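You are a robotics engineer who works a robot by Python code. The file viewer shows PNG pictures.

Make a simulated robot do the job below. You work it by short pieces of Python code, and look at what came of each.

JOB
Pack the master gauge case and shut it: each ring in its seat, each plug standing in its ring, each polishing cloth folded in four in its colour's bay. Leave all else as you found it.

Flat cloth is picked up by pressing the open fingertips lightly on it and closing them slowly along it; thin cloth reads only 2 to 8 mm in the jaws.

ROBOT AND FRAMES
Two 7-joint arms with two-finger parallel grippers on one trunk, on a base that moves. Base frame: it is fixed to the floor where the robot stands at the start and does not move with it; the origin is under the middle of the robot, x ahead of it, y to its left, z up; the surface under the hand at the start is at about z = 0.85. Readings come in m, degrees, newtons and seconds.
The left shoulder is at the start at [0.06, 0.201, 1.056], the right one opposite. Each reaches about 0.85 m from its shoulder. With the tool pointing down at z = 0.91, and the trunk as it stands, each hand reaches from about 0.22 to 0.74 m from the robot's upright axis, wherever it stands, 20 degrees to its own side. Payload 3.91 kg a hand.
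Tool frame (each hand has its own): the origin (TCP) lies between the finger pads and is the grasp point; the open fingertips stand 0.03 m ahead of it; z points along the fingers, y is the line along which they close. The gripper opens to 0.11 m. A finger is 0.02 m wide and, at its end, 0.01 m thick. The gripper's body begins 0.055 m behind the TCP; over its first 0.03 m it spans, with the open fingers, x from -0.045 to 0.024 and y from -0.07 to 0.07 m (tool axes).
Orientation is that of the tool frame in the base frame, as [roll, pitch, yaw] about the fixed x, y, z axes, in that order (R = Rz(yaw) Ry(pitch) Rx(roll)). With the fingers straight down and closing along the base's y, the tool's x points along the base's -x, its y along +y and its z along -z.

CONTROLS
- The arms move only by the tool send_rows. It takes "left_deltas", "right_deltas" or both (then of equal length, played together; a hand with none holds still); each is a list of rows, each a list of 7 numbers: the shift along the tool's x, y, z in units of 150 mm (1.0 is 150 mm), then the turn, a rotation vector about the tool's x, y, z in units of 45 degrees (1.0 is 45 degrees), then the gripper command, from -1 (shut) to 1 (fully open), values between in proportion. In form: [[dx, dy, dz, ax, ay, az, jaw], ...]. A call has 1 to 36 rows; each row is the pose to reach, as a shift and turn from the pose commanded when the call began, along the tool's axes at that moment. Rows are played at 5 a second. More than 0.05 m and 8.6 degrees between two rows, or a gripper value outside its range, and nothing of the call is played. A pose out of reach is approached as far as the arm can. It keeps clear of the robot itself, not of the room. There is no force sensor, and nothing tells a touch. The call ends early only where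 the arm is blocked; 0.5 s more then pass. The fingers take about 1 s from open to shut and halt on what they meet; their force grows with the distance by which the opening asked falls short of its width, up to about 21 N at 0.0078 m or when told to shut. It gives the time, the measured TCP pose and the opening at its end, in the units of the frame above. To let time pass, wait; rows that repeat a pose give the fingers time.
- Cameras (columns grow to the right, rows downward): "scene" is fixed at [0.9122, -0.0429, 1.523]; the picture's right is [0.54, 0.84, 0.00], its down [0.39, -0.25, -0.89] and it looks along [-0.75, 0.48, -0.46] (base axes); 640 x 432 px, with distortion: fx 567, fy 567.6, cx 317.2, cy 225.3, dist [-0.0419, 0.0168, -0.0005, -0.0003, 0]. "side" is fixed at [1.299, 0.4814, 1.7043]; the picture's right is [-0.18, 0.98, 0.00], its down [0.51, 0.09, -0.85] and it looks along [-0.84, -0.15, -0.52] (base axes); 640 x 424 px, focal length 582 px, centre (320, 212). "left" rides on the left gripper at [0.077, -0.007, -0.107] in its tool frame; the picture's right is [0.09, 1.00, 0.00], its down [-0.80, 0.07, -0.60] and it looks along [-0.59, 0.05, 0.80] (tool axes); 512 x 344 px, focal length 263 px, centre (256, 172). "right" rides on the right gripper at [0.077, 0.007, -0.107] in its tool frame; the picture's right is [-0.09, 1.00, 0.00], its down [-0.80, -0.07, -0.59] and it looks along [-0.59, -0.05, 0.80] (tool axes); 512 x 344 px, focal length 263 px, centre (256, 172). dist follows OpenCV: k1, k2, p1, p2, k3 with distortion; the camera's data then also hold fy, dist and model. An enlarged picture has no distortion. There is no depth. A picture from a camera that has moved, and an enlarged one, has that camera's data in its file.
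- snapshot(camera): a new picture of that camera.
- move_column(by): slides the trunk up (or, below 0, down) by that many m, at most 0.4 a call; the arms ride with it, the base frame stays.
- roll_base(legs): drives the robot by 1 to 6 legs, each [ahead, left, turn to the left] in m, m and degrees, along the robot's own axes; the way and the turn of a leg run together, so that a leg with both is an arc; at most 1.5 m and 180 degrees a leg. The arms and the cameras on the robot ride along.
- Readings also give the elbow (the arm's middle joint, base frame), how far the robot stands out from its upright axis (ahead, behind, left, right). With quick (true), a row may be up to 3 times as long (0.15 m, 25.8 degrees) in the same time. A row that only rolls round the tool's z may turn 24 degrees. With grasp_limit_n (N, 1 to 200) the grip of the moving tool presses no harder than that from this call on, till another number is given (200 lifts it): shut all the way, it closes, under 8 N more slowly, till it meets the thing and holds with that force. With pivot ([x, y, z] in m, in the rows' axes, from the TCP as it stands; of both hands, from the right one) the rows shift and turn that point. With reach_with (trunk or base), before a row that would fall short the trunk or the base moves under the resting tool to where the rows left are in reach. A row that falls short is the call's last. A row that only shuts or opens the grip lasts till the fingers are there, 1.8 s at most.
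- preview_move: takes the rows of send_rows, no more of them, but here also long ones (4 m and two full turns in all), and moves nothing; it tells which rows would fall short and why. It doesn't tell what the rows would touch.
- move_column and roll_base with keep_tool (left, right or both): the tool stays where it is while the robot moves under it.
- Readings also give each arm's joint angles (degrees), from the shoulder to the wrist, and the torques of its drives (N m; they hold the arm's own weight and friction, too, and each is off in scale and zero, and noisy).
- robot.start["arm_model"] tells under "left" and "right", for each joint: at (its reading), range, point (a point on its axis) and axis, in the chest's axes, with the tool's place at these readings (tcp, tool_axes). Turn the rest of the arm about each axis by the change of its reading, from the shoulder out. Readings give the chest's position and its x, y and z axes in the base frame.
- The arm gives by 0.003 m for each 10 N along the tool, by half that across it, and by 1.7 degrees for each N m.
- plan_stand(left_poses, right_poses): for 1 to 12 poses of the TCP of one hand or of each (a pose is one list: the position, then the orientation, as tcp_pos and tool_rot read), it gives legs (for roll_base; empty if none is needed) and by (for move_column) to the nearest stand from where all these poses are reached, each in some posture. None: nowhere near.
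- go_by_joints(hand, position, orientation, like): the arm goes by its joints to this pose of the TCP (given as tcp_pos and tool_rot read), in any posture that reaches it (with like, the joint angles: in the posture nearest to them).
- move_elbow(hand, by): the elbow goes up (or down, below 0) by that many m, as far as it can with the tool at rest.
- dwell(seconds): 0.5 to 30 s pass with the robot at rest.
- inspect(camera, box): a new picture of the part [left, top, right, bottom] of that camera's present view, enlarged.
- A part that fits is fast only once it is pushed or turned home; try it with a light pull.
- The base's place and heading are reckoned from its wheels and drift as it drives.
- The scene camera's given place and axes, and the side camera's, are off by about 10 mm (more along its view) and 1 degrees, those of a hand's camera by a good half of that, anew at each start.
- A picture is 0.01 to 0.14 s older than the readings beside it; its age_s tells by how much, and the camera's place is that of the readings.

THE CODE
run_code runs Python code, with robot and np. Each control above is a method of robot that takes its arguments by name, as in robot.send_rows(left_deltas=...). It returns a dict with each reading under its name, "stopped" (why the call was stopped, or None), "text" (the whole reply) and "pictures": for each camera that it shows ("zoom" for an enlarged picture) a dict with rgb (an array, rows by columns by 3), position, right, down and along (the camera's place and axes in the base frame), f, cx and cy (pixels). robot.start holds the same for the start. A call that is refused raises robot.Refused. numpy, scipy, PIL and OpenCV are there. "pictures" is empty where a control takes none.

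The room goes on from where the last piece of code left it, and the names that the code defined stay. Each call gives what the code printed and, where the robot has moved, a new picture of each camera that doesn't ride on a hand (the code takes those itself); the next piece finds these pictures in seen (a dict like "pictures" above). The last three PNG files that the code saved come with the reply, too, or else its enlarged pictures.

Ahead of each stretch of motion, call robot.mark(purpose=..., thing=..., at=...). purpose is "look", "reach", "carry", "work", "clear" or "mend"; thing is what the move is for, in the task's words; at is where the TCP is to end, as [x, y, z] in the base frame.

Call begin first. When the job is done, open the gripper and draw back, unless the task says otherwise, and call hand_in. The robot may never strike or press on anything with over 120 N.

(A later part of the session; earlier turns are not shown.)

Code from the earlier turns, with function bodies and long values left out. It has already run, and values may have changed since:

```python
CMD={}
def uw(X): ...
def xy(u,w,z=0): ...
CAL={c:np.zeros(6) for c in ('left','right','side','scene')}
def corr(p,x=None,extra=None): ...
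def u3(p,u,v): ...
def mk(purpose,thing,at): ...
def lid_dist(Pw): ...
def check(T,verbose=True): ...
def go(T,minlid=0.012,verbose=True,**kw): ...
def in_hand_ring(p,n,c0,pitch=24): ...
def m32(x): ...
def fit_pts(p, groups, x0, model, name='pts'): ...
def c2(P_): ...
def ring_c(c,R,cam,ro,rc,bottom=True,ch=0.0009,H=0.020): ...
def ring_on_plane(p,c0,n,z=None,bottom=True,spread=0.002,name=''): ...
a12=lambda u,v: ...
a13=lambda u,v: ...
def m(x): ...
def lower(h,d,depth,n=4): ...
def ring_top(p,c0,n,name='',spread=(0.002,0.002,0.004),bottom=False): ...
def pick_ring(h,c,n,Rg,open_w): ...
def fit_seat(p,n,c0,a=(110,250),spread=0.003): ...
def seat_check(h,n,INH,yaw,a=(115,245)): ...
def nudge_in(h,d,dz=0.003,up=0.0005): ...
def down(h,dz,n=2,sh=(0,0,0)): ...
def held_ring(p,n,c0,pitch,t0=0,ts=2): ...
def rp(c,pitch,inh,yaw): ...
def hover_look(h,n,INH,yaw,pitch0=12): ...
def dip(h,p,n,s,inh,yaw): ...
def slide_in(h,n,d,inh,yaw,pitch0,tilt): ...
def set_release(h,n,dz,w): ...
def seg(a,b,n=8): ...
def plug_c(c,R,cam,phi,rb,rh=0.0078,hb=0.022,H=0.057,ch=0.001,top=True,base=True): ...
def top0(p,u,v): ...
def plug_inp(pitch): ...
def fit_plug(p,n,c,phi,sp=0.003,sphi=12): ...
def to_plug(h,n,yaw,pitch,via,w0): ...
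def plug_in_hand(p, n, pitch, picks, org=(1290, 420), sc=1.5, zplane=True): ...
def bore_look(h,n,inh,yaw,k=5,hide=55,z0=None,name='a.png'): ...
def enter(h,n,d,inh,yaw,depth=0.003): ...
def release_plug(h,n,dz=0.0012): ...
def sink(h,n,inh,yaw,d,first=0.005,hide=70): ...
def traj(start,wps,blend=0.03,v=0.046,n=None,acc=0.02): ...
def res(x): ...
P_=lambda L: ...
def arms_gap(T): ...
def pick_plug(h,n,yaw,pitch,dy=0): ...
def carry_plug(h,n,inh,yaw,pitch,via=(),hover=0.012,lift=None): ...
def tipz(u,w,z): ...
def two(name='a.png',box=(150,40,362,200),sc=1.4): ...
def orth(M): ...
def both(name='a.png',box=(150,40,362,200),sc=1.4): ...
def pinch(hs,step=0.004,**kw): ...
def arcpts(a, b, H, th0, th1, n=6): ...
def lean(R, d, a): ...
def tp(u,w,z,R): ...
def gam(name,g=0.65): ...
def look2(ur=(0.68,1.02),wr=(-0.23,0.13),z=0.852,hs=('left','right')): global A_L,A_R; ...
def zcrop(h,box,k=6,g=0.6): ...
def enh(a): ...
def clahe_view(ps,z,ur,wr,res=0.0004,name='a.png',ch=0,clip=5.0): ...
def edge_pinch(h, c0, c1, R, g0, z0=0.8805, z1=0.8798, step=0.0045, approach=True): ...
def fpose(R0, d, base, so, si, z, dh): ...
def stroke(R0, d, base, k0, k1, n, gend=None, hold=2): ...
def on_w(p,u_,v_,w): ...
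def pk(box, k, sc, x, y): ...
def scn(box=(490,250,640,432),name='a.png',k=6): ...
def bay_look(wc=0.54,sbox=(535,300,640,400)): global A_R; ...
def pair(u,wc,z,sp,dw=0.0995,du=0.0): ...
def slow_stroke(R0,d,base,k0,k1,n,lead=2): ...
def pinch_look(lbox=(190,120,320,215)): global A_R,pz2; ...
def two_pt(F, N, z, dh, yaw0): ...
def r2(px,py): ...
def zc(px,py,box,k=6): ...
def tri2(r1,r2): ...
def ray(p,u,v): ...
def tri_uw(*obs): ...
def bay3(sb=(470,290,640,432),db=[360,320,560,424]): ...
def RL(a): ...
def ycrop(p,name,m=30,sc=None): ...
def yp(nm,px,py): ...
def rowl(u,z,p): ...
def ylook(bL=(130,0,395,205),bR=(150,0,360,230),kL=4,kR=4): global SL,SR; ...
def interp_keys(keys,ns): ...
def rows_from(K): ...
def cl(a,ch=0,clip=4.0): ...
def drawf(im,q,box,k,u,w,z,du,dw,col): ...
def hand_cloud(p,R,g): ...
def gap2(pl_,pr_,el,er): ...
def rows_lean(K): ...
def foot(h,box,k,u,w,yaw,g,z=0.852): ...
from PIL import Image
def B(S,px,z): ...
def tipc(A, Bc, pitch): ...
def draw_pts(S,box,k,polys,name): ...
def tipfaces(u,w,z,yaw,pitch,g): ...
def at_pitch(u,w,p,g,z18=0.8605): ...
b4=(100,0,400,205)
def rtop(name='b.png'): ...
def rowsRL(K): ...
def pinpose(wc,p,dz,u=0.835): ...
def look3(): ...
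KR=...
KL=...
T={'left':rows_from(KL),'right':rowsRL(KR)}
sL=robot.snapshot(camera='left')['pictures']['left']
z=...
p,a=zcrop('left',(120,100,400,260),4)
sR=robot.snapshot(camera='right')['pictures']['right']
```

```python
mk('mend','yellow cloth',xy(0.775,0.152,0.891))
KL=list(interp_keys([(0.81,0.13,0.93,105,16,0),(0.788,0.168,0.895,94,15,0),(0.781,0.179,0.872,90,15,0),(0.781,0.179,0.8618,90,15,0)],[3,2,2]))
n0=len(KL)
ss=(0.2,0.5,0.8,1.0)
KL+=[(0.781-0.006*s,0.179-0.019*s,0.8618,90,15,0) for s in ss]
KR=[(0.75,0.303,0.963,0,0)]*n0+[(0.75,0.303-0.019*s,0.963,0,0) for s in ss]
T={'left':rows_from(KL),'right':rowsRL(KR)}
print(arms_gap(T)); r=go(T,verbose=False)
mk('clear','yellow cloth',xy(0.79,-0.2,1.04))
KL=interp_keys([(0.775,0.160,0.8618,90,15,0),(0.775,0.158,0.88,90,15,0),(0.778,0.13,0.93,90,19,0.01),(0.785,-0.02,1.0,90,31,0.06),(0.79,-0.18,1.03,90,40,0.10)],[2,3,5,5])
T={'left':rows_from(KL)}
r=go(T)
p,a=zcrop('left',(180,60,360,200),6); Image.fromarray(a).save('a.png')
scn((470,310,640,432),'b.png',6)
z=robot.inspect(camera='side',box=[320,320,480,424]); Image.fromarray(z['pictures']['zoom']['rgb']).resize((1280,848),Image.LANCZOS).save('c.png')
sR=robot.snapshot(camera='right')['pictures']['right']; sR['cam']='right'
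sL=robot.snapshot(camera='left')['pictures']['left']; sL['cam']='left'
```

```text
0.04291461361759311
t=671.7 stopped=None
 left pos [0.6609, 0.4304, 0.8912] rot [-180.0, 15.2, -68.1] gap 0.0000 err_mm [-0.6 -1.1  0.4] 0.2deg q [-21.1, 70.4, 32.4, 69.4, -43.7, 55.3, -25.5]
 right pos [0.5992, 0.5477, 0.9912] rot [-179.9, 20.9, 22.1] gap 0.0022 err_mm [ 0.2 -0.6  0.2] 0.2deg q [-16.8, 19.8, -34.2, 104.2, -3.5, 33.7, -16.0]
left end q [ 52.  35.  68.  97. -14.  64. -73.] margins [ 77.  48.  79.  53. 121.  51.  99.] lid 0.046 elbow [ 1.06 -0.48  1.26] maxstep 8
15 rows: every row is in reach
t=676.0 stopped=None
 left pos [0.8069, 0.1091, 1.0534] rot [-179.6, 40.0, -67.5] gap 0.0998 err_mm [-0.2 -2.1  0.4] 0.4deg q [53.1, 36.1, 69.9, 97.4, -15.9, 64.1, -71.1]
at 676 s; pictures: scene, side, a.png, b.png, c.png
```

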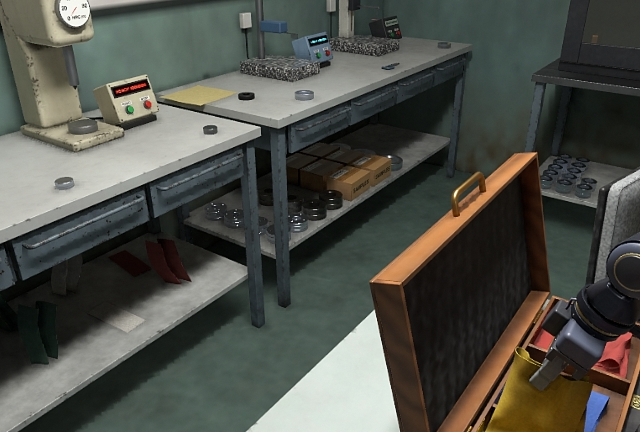

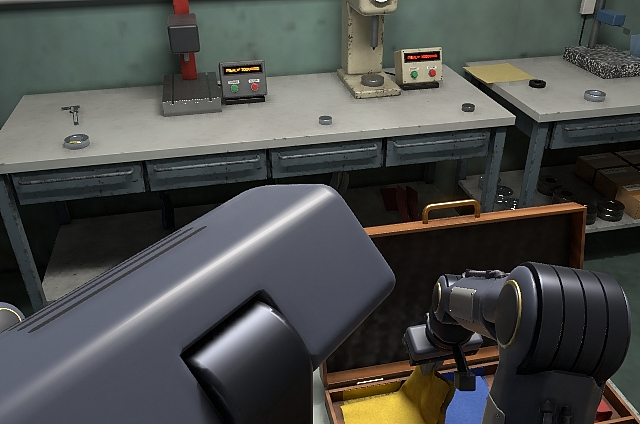

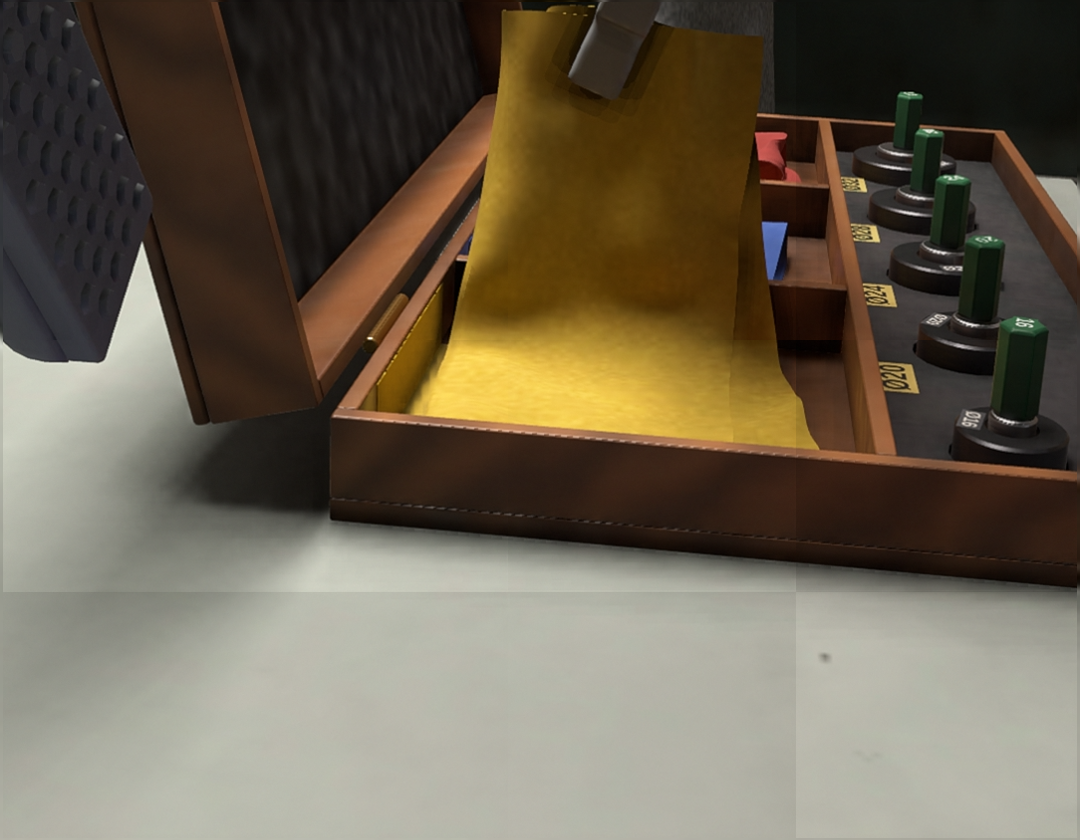

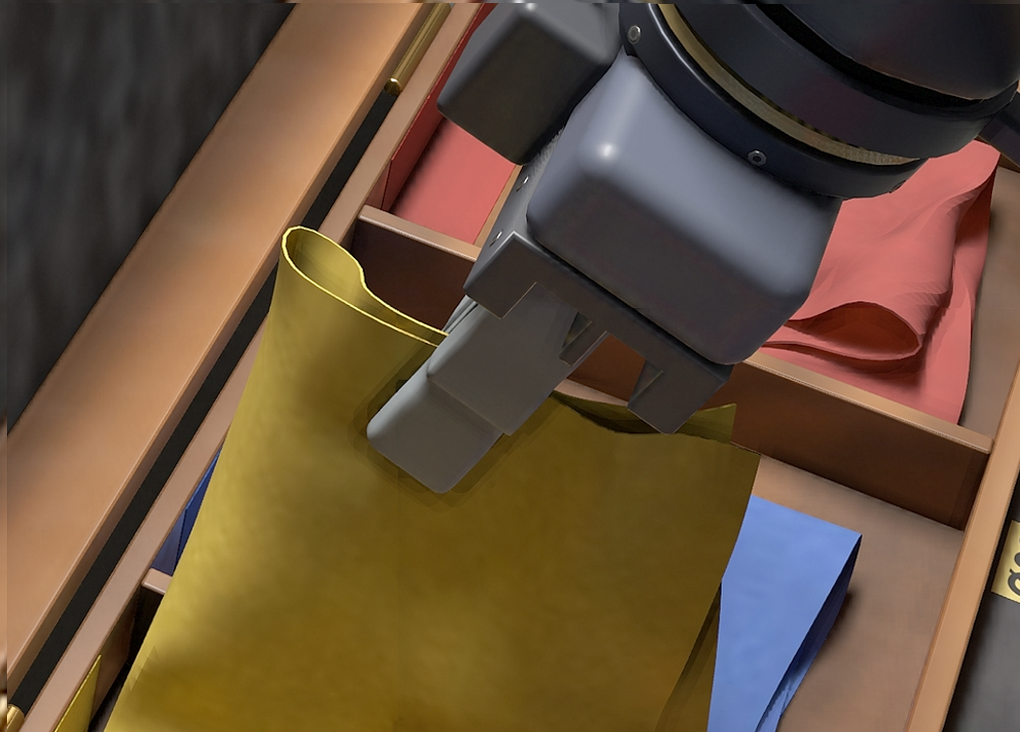

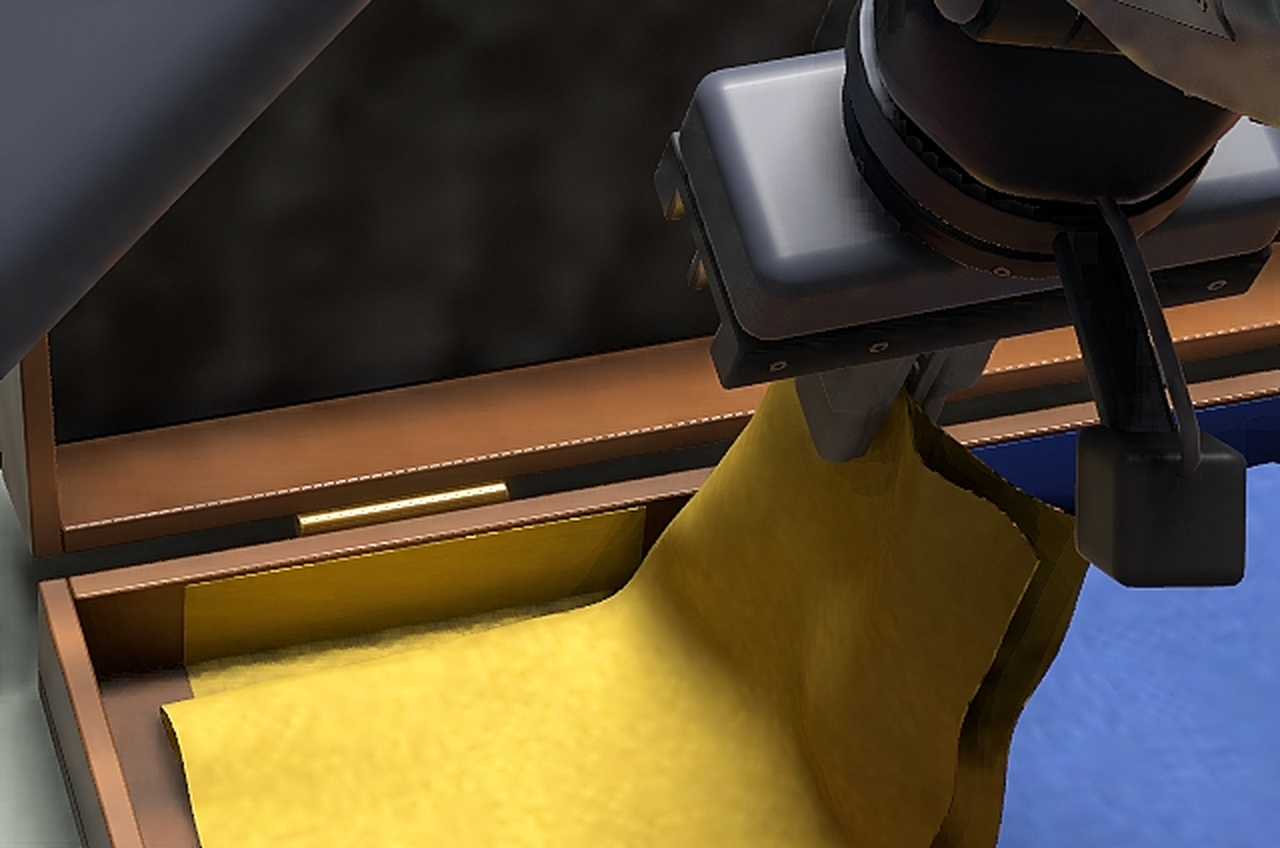

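```python
Image.fromarray(sR['rgb'][::-1,::-1]).resize((1024,688),Image.LANCZOS).save('a.png')
b6=(180,60,360,200)
for nm,px in [('spine top',(502,11)),('L top',(763,38))]:
    print(nm,[np.round(on_w(sL,*zc(*px,b6,6),w),3) for w in (0.275,0.29,0.305)])
KR=interp_keys([(0.75,0.284,0.963,0,0),(0.754,0.262,0.958,6,0),(0.758,0.222,0.944,17,0),(0.762,0.184,0.915,27,0),(0.763,0.161,0.884,33,0)],[2,3,4,4])
T={'right':rowsRL(KR)}
print(arms_gap({'right':T['right'],'left':[CMD['left']]*len(KR)})); ok,o=check(T); print(np.round(o['right'][2]))
# lowest body corners at the end
p_,R_,_=T['right'][-1]
for x in (-0.045,0.024):
    for y in (-0.07,0.07): print(np.round(uw(p_+R_@np.array([x,y,-0.055])),3))
print('cam',np.round(uw(p_+R_@np.array([0.077,0.007,-0.107])),3))
```

```text
spine top [array([0.712, 0.275, 0.996]), array([0.71 , 0.29 , 0.993]), array([0.707, 0.305, 0.991])]
L top [array([0.814, 0.275, 0.992]), array([0.814, 0.29 , 0.99 ]), array([0.814, 0.305, 0.987])]
0.15546273283175716
right end q [-61.  61. -57. 112. -24.  23.  35.] margins [ 68.  57.  90.  38. 139.  83. 137.] lid 0.080 elbow [ 1.04 -0.03  1.3 ] maxstep 7
13 rows: every row is in reach
[[-22.  21. -37. 106.  -8.  32. -10.]
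 [-28.  22. -41. 108. -13.  30.  -4.]
 [-35.  25. -45. 110. -18.  28.   3.]
 [-42.  28. -49. 111. -22.  27.  10.]
 [-47.  33. -52. 112. -24.  26.  16.]
 [-51.  37. -55. 113. -25.  25.  19.]
 [-54.  41. -56. 114. -25.  25.  23.]
 [-56.  45. -57. 114. -25.  24.  26.]
 [-57.  49. -57. 114. -25.  24.  28.]
 [-59.  52. -57. 113. -25.  23.  30.]
 [-60.  55. -57. 113. -24.  23.  32.]
 [-60.  58. -57. 113. -24.  23.  33.]
 [-61.  61. -57. 112. -24.  23.  35.]]
[0.752 0.168 1.002]
[0.752 0.05  0.926]
[0.816 0.181 0.982]
[0.816 0.064 0.905]
cam [0.884 0.1   0.964]
at 676 s; pictures: scene, side, a.png
```

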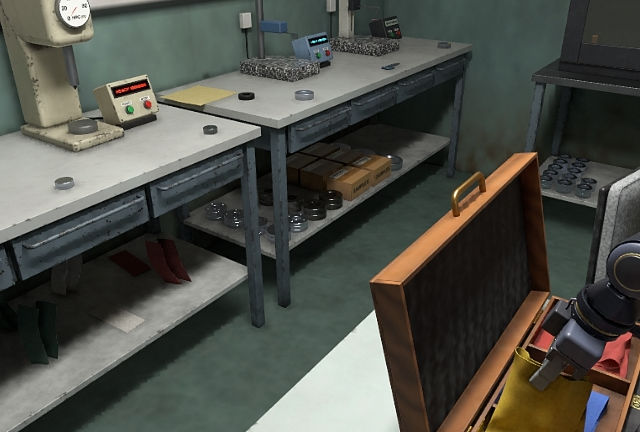

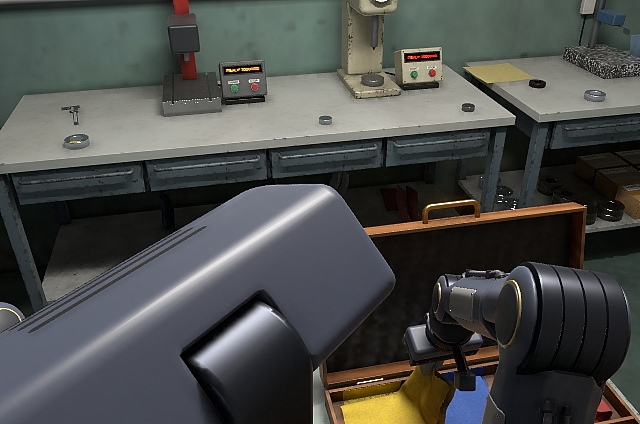

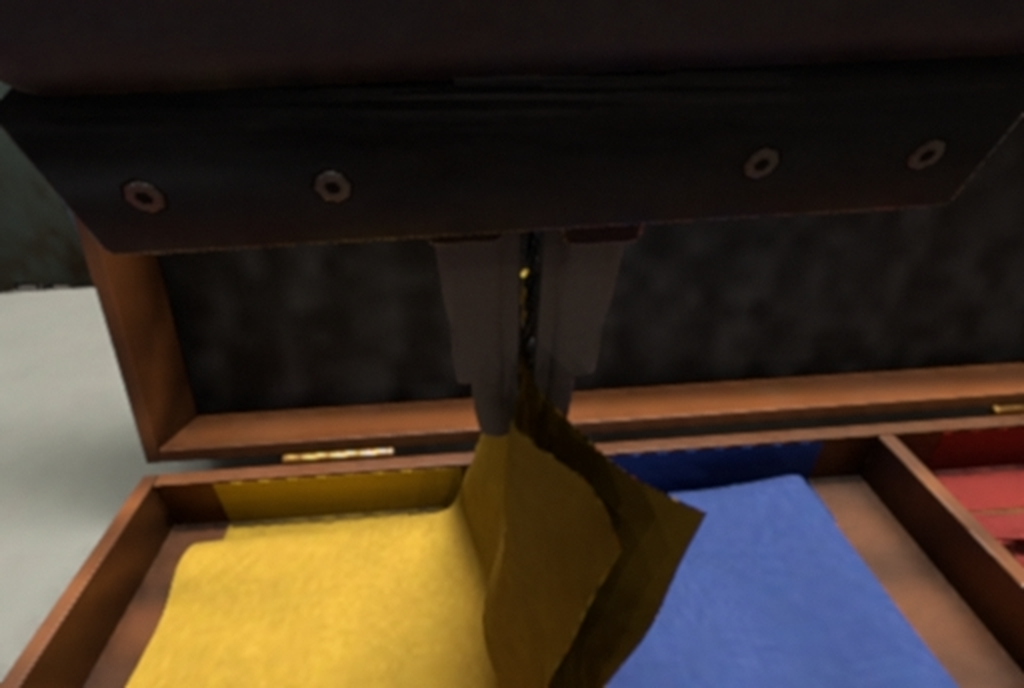

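```python
for nm,px,z in [('spine end',(187,548),0.865),('L end2',(126,686),0.86),('wall floor',(170,527),0.857),('wall floor2',(62,686),0.857)]:
    print('R cam',nm,B(sR,r2(*px),z))
mk('work','yellow cloth',xy(0.768,0.146,0.907))
KR=interp_keys([(0.75,0.284,0.963,0,0),(0.752,0.262,0.958,6,0),(0.754,0.222,0.944,17,0),(0.756,0.184,0.915,27,0),(0.757,0.161,0.884,33,0)],[2,3,4,4])
T={'right':rowsRL(KR)}
r=go(T)
def look4():
    global sR,sL
    sR=robot.snapshot(camera='right')['pictures']['right']; sR['cam']='right'
    sL=robot.snapshot(camera='left')['pictures']['left']; sL['cam']='left'
    p,a=zcrop('right',(60,0,460,240),3); Image.fromarray(a).save('a.png')
    p,a=zcrop('left',(180,70,360,200),6); Image.fromarray(a).save('b.png')
    z=robot.inspect(camera='side',box=[310,330,460,424]); Image.fromarray(z['pictures']['zoom']['rgb']).resize((1280,848),Image.LANCZOS).save('c.png')
look4()
```

```text
R cam spine end [0.7093 0.1392 0.865 ]
R cam L end2 [0.7627 0.139  0.86  ]
R cam wall floor [0.6898 0.1202 0.857 ]
R cam wall floor2 [0.7588 0.1132 0.857 ]
right end q [-60.  61. -56. 111. -23.  23.  34.] margins [ 69.  57.  90.  39. 139.  83. 138.] lid 0.074 elbow [ 1.04 -0.03  1.3 ] maxstep 7
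13 rows: every row is in reach
t=679.8 stopped=None
 right pos [0.6582, 0.4219, 0.9079] rot [-145.3, 17.3, 33.7] gap 0.0022 err_mm [ 1.  -0.8  0.4] 0.2deg q [-60.1, 60.7, -56.6, 111.3, -22.7, 23.5, 33.6]
at 680 s; pictures: scene, side, a.png, b.png, c.png
```

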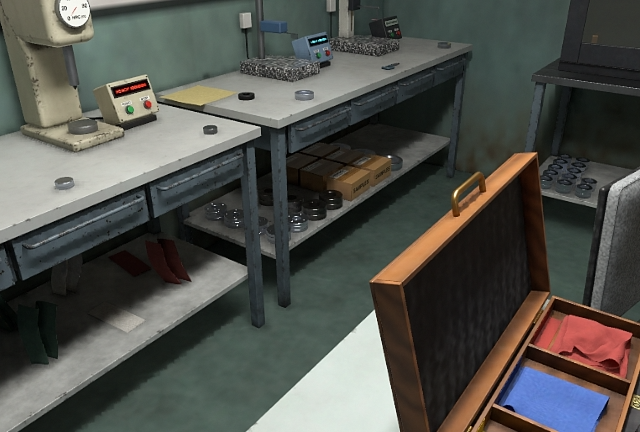

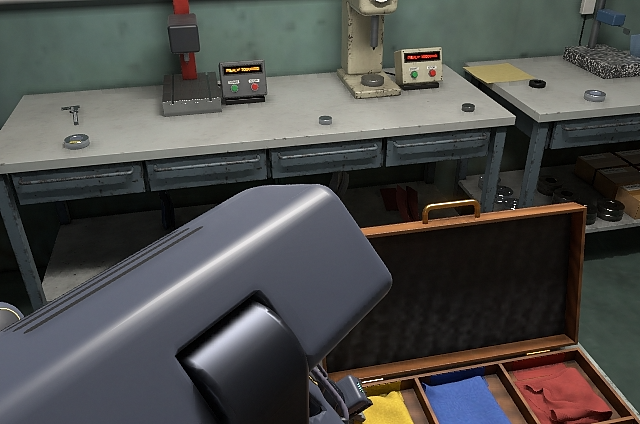

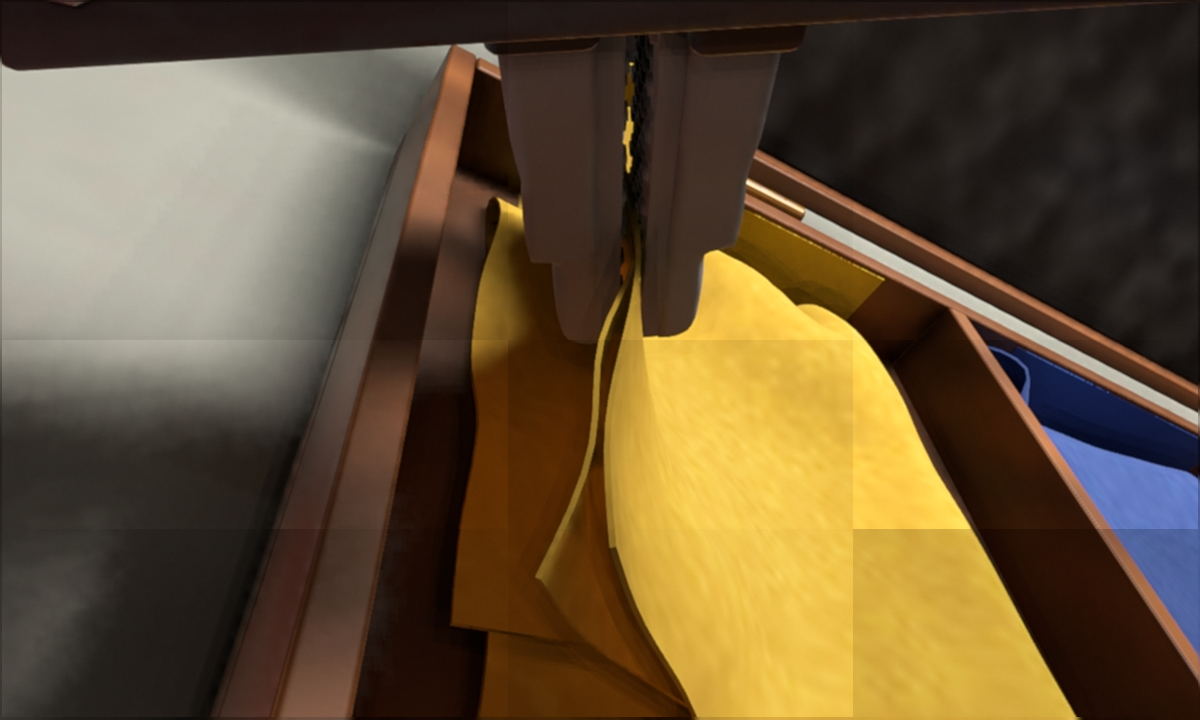

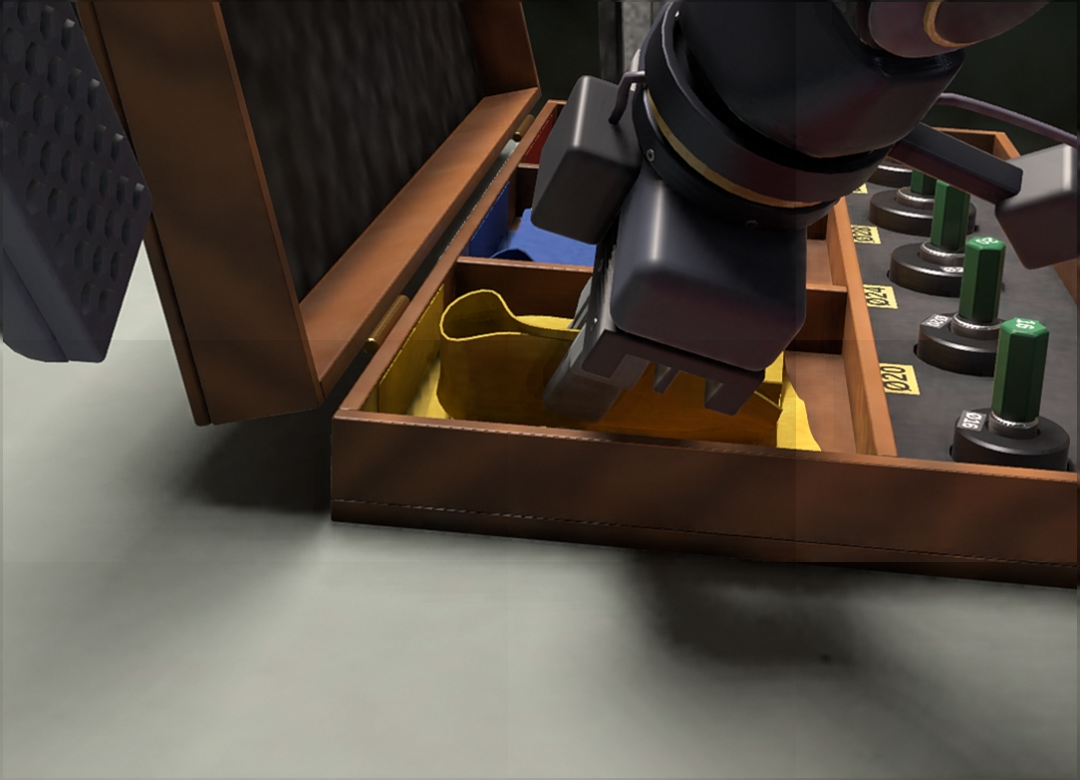

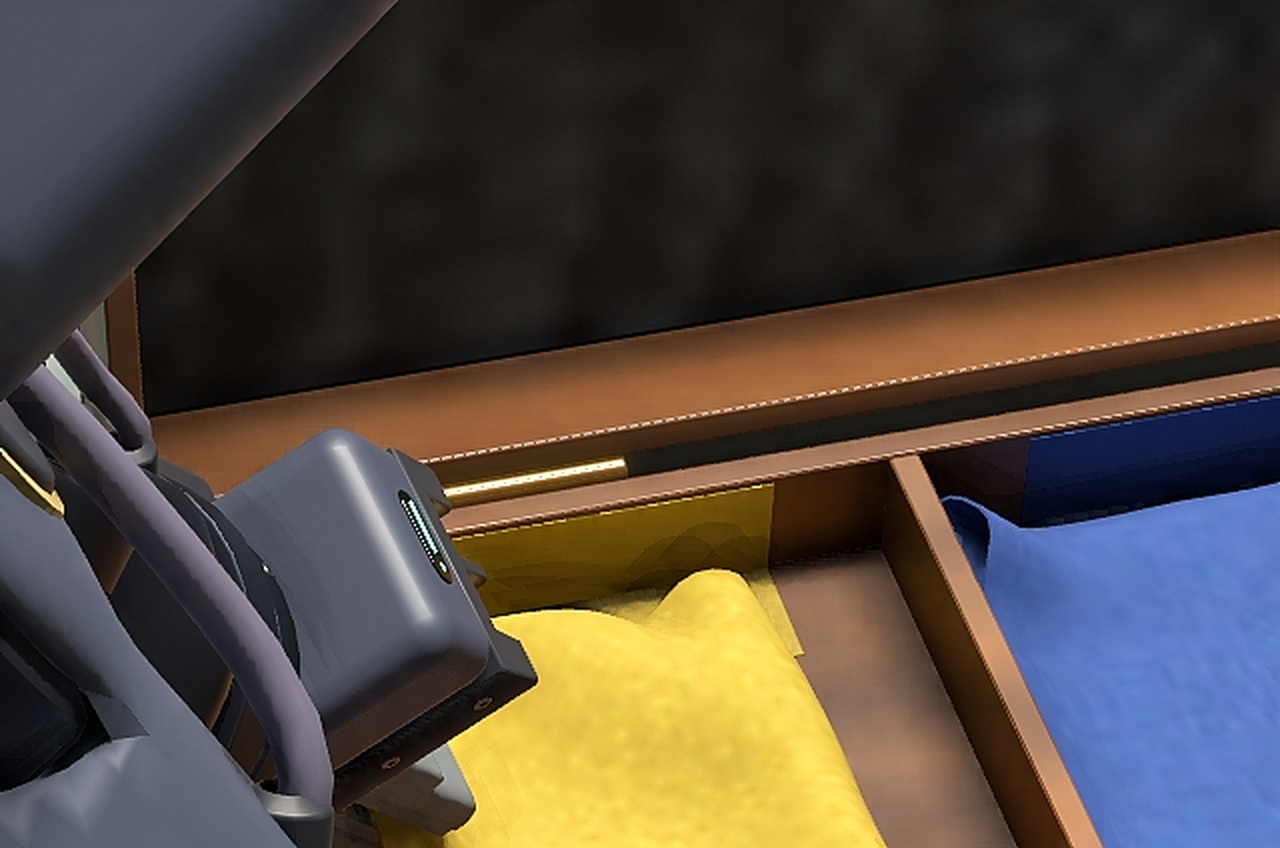

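```python
mk('clear','yellow cloth',xy(0.80,0.17,1.02))
KR=[(0.757,0.160,0.881,33,0),(0.757,0.159,0.880,33,0.013),(0.757,0.159,0.880,33,0.013)]
KR+=list(interp_keys([(0.757,0.159,0.880,33,0.013),(0.761,0.149,0.892,33,0.013),(0.768,0.137,0.908,33,0.013),(0.78,0.135,0.95,22,0.02),(0.79,0.17,0.985,4,0.05)],[2,2,3,4]))
T={'right':rowsRL(KR)}
print(arms_gap({'right':T['right'],'left':[CMD['left']]*len(KR)}))
r=go(T)
look4()
```

```text
0.13790604523285466
right end q [-54.  20. -52. 115. -16.  34.  12.] margins [ 63.  57.  90.  37. 141.  81. 138.] lid 0.074 elbow [1.13 0.18 1.39] maxstep 6
14 rows: every row is in reach
t=683.2 stopped=None
 right pos [0.6786, 0.4542, 1.0129] rot [-175.7, 20.7, 23.8] gap 0.0502 err_mm [-0.9 -1.6 -0. ] 0.4deg q [-53.9, 19.5, -52.1, 114.7, -15.8, 34.2, 11.7]
at 683 s; pictures: scene, side, a.png, b.png, c.png
```

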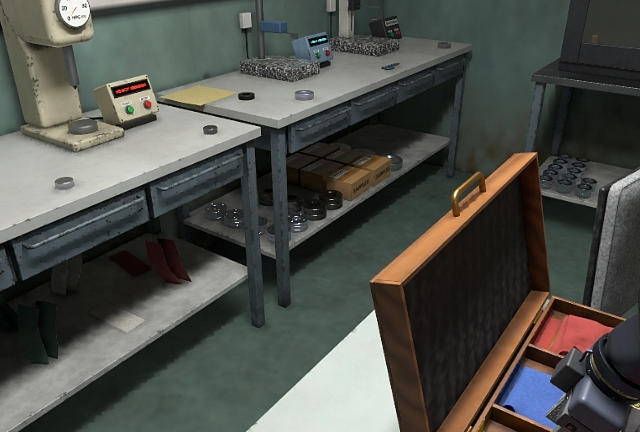

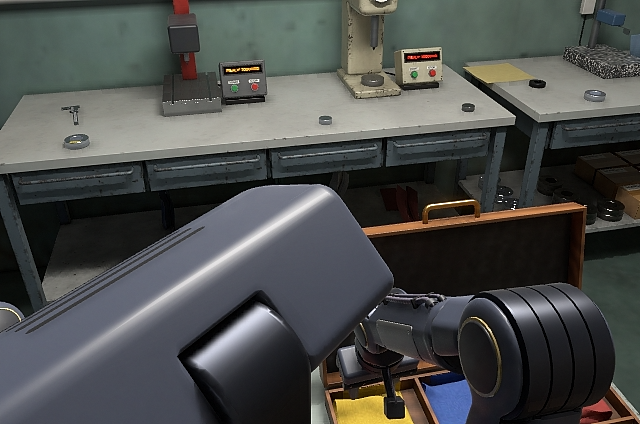

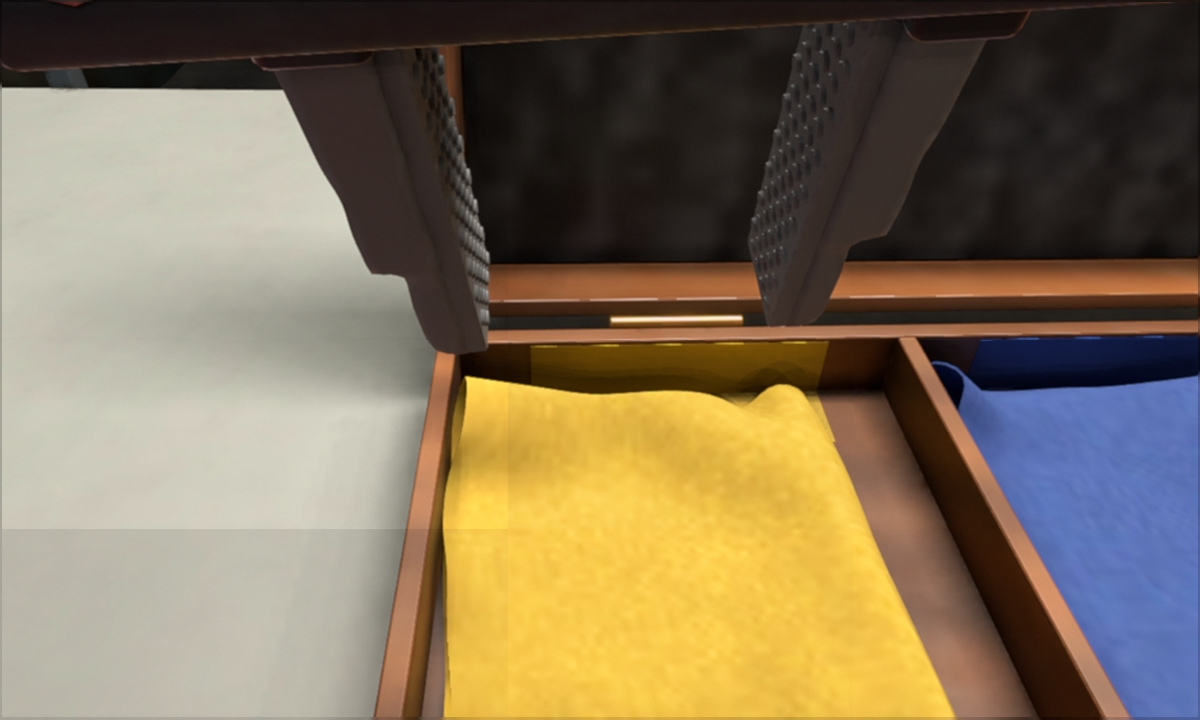

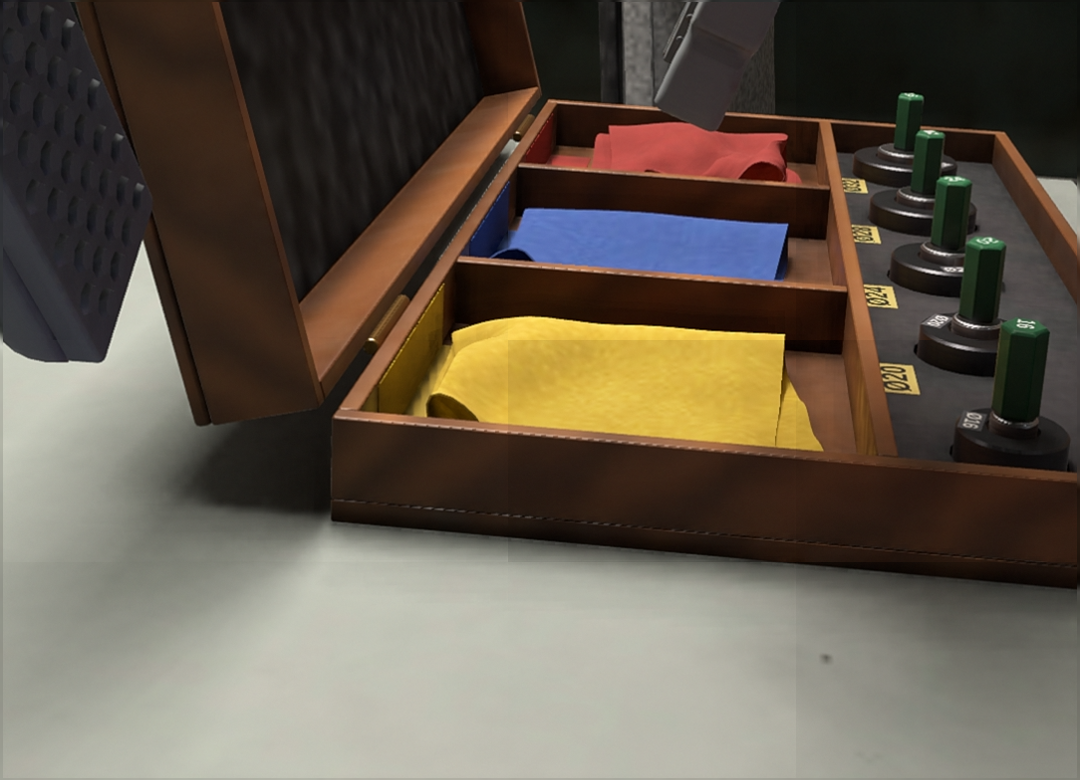

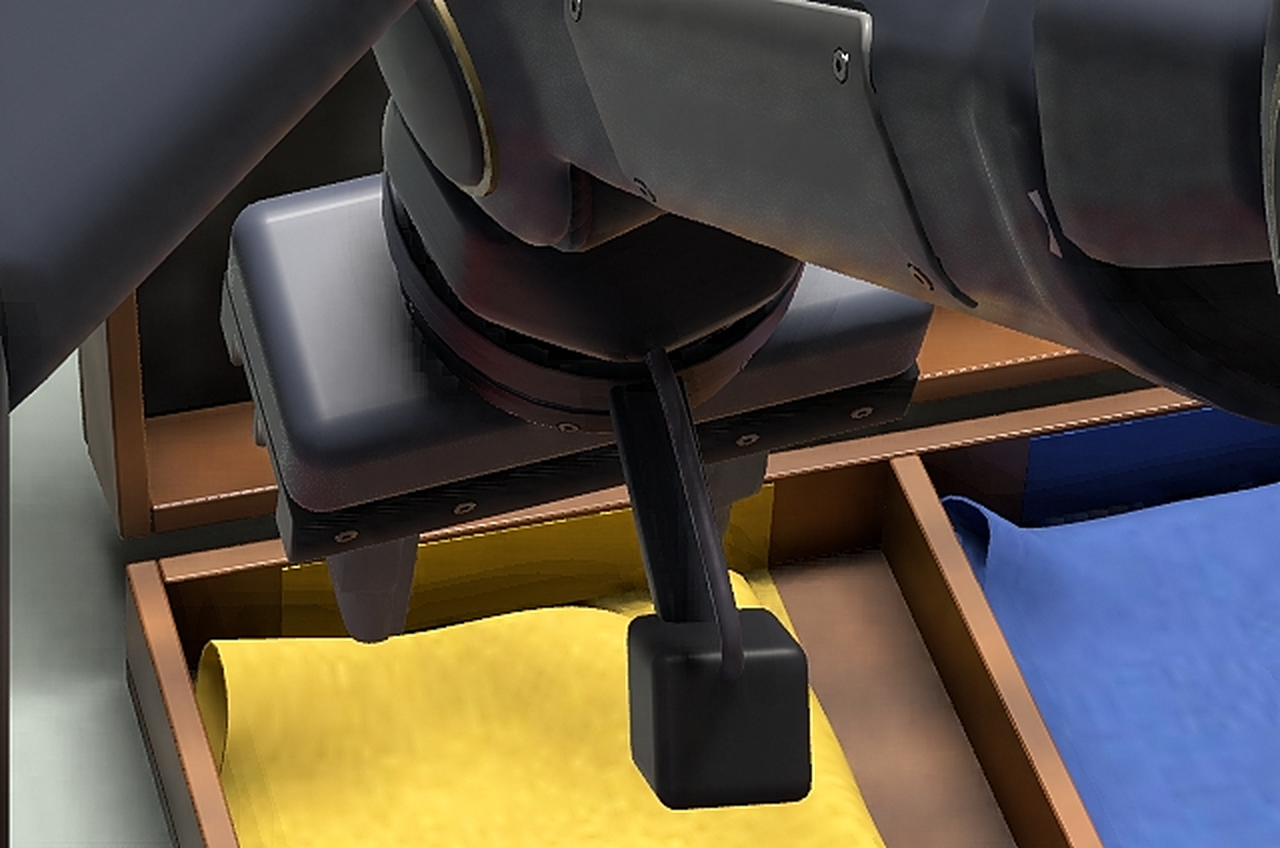

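```python
z=robot.inspect(camera='scene',box=[520,295,640,376]); Image.fromarray(z['pictures']['zoom']['rgb']).resize((1280,864),Image.LANCZOS).save('a.png')
zs=robot.inspect(camera='scene',box=[420,140,560,235]); zs=zs['pictures']['zoom']; Image.fromarray(zs['rgb']).resize((1280,864),Image.LANCZOS).save('b.png')
zd=robot.inspect(camera='side',box=[395,175,515,255]); zd=zd['pictures']['zoom']; Image.fromarray(zd['rgb']).resize((1280,848),Image.LANCZOS).save('c.png')
print(zs['rgb'].shape,zd['rgb'].shape)
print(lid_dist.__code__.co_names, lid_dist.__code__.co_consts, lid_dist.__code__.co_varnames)
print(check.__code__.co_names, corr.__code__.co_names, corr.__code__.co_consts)
```

```text
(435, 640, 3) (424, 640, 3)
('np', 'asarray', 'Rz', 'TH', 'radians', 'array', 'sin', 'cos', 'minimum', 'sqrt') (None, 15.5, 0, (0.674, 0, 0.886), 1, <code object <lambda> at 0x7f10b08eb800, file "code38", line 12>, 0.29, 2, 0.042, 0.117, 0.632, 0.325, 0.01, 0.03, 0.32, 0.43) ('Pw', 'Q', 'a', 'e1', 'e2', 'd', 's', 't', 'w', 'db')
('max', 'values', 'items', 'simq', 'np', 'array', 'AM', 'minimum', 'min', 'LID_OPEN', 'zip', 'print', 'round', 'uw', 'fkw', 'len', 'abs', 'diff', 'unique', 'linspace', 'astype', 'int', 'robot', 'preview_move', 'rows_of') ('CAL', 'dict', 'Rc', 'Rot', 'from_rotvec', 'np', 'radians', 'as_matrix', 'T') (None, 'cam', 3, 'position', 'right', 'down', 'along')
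at 683 s; pictures: a.png, b.png, c.png
```

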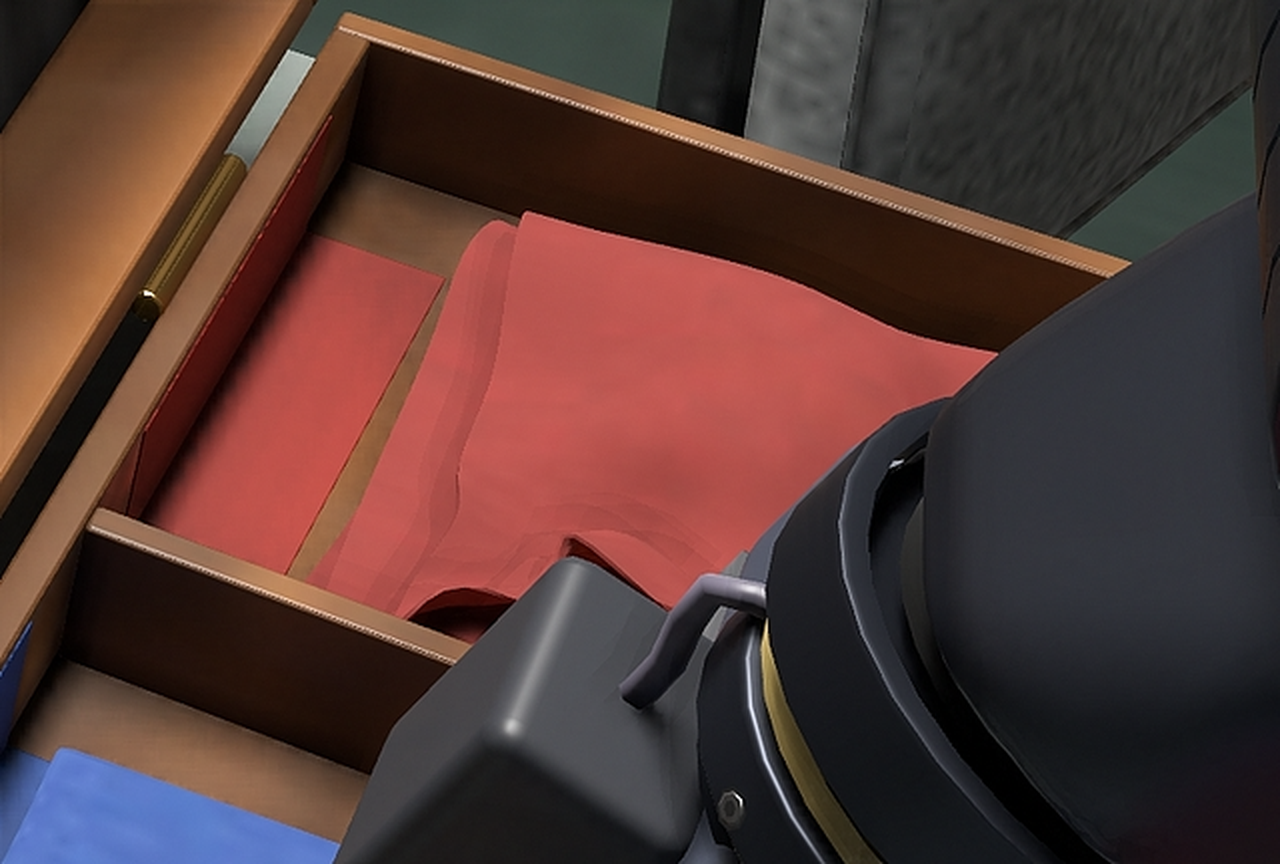

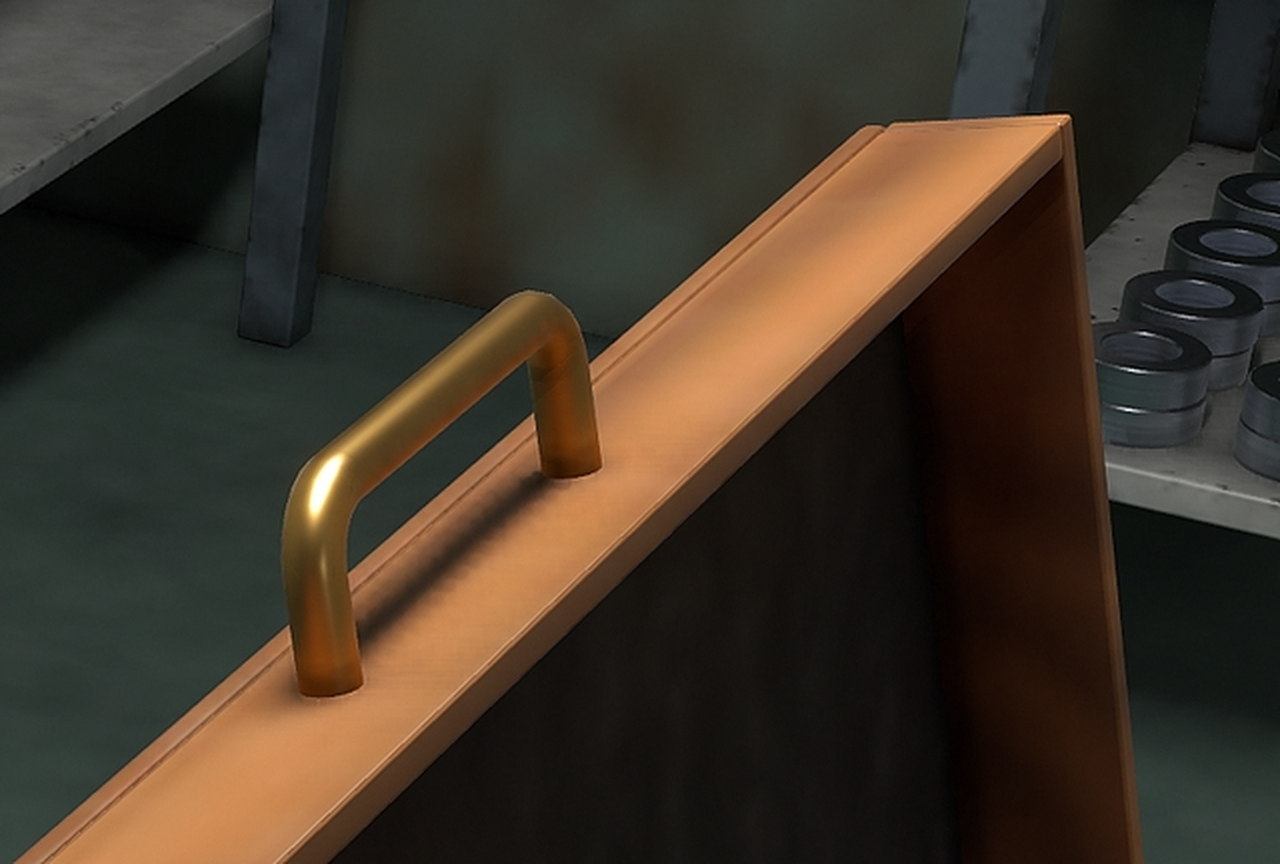

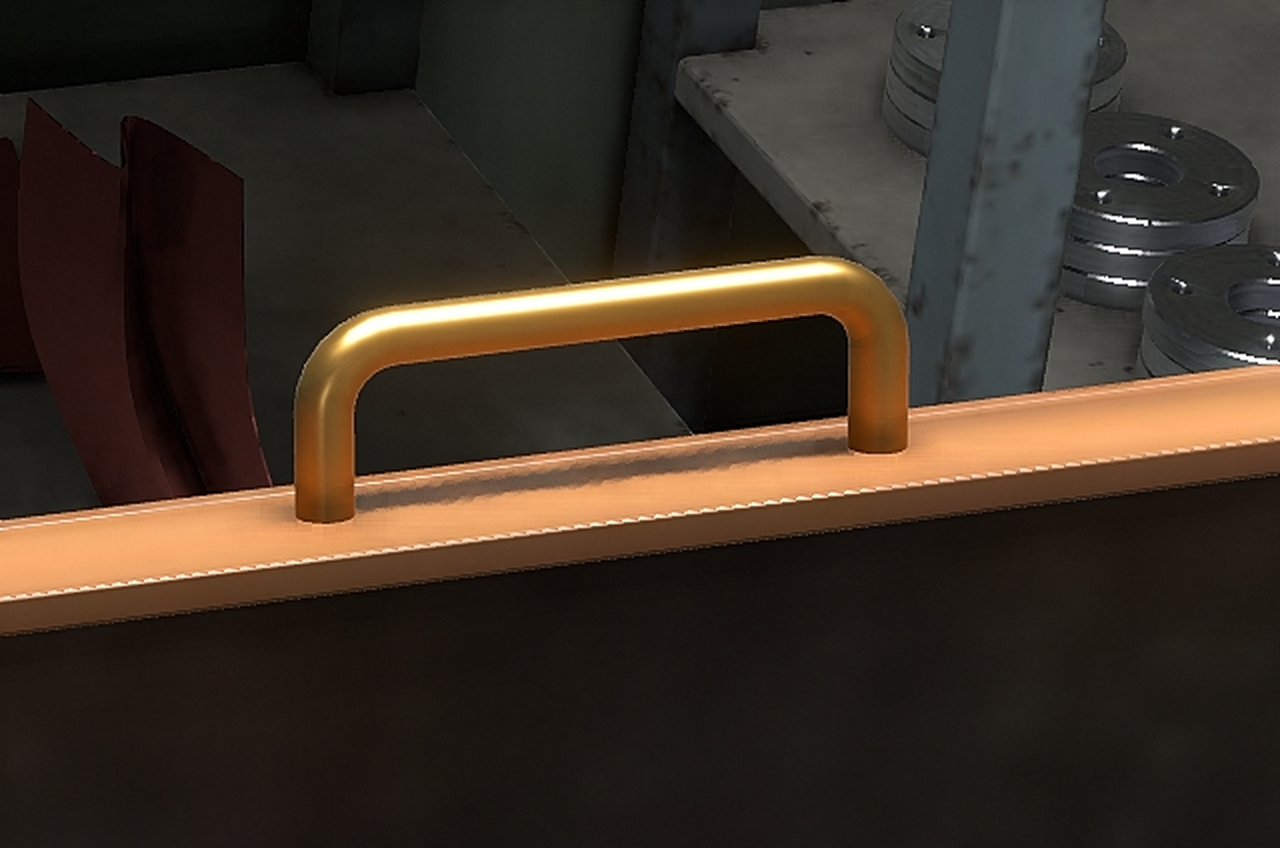

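```python
zs['cam']='scene'; zd['cam']='side'
print({k:np.round(v,4) for k,v in CAL.items()})
def S2(p): return (p[0]/2-0.25,p[1]*435/864-0.25)
def D2(p): return (p[0]/2-0.25,p[1]/2-0.25)
HP={}
for nm,a,b in [('Lbase',(331,683),(325,514)),('Rbase',(571,466),(878,446)),('Lcorner',(311,492),(325,345)),('Rcorner',(552,302),(880,278))]:
    o=tri_uw((zs,S2(a)),(zd,D2(b))); HP[nm]=o[0]; print(nm,o)
z1=robot.inspect(camera='side',box=[500,320,620,400])['pictures']['zoom']; z1['cam']='side'; Image.fromarray(z1['rgb']).resize((1280,848),Image.LANCZOS).save('a.png')
z2=robot.inspect(camera='scene',box=[490,270,610,351])['pictures']['zoom']; z2['cam']='scene'; Image.fromarray(z2['rgb']).resize((1280,864),Image.LANCZOS).save('b.png')
print(z1['rgb'].shape,z2['rgb'].shape)
p,a=zcrop('left',(250,60,360,160),6); Image.fromarray(a).resize((1320,1200),Image.LANCZOS).save('c.png')
```

```text
{'left': array([-1.000e-04, -4.900e-03, -2.500e-03, -2.163e-01, -4.740e-02,
        2.219e-01]), 'right': array([ 0.0023, -0.002 ,  0.0057, -0.1043, -0.0373,  0.1605]), 'side': array([ 0.0051, -0.0092, -0.0076,  0.1779, -0.1902,  0.3824]), 'scene': array([-2.600e-03, -3.000e-04,  9.800e-03,  2.419e-01, -3.528e-01,
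        2.262e-01])}
Lbase (array([0.5637, 0.3251, 1.1596]), [array([0.7, 2.8]), array([ 0.4, -2.6])])
Rbase (array([0.5648, 0.4245, 1.1608]), [array([0.9, 3.5]), array([ 0.4, -3.6])])
Lcorner (array([0.5573, 0.3249, 1.1902]), [array([1.4, 5.8]), array([ 0.7, -5.5])])
Rcorner (array([0.5578, 0.4239, 1.1899]), [array([0.8, 3.1]), array([ 0.3, -3.2])])
(424, 640, 3) (435, 640, 3)
at 683 s; pictures: a.png, b.png, c.png
```

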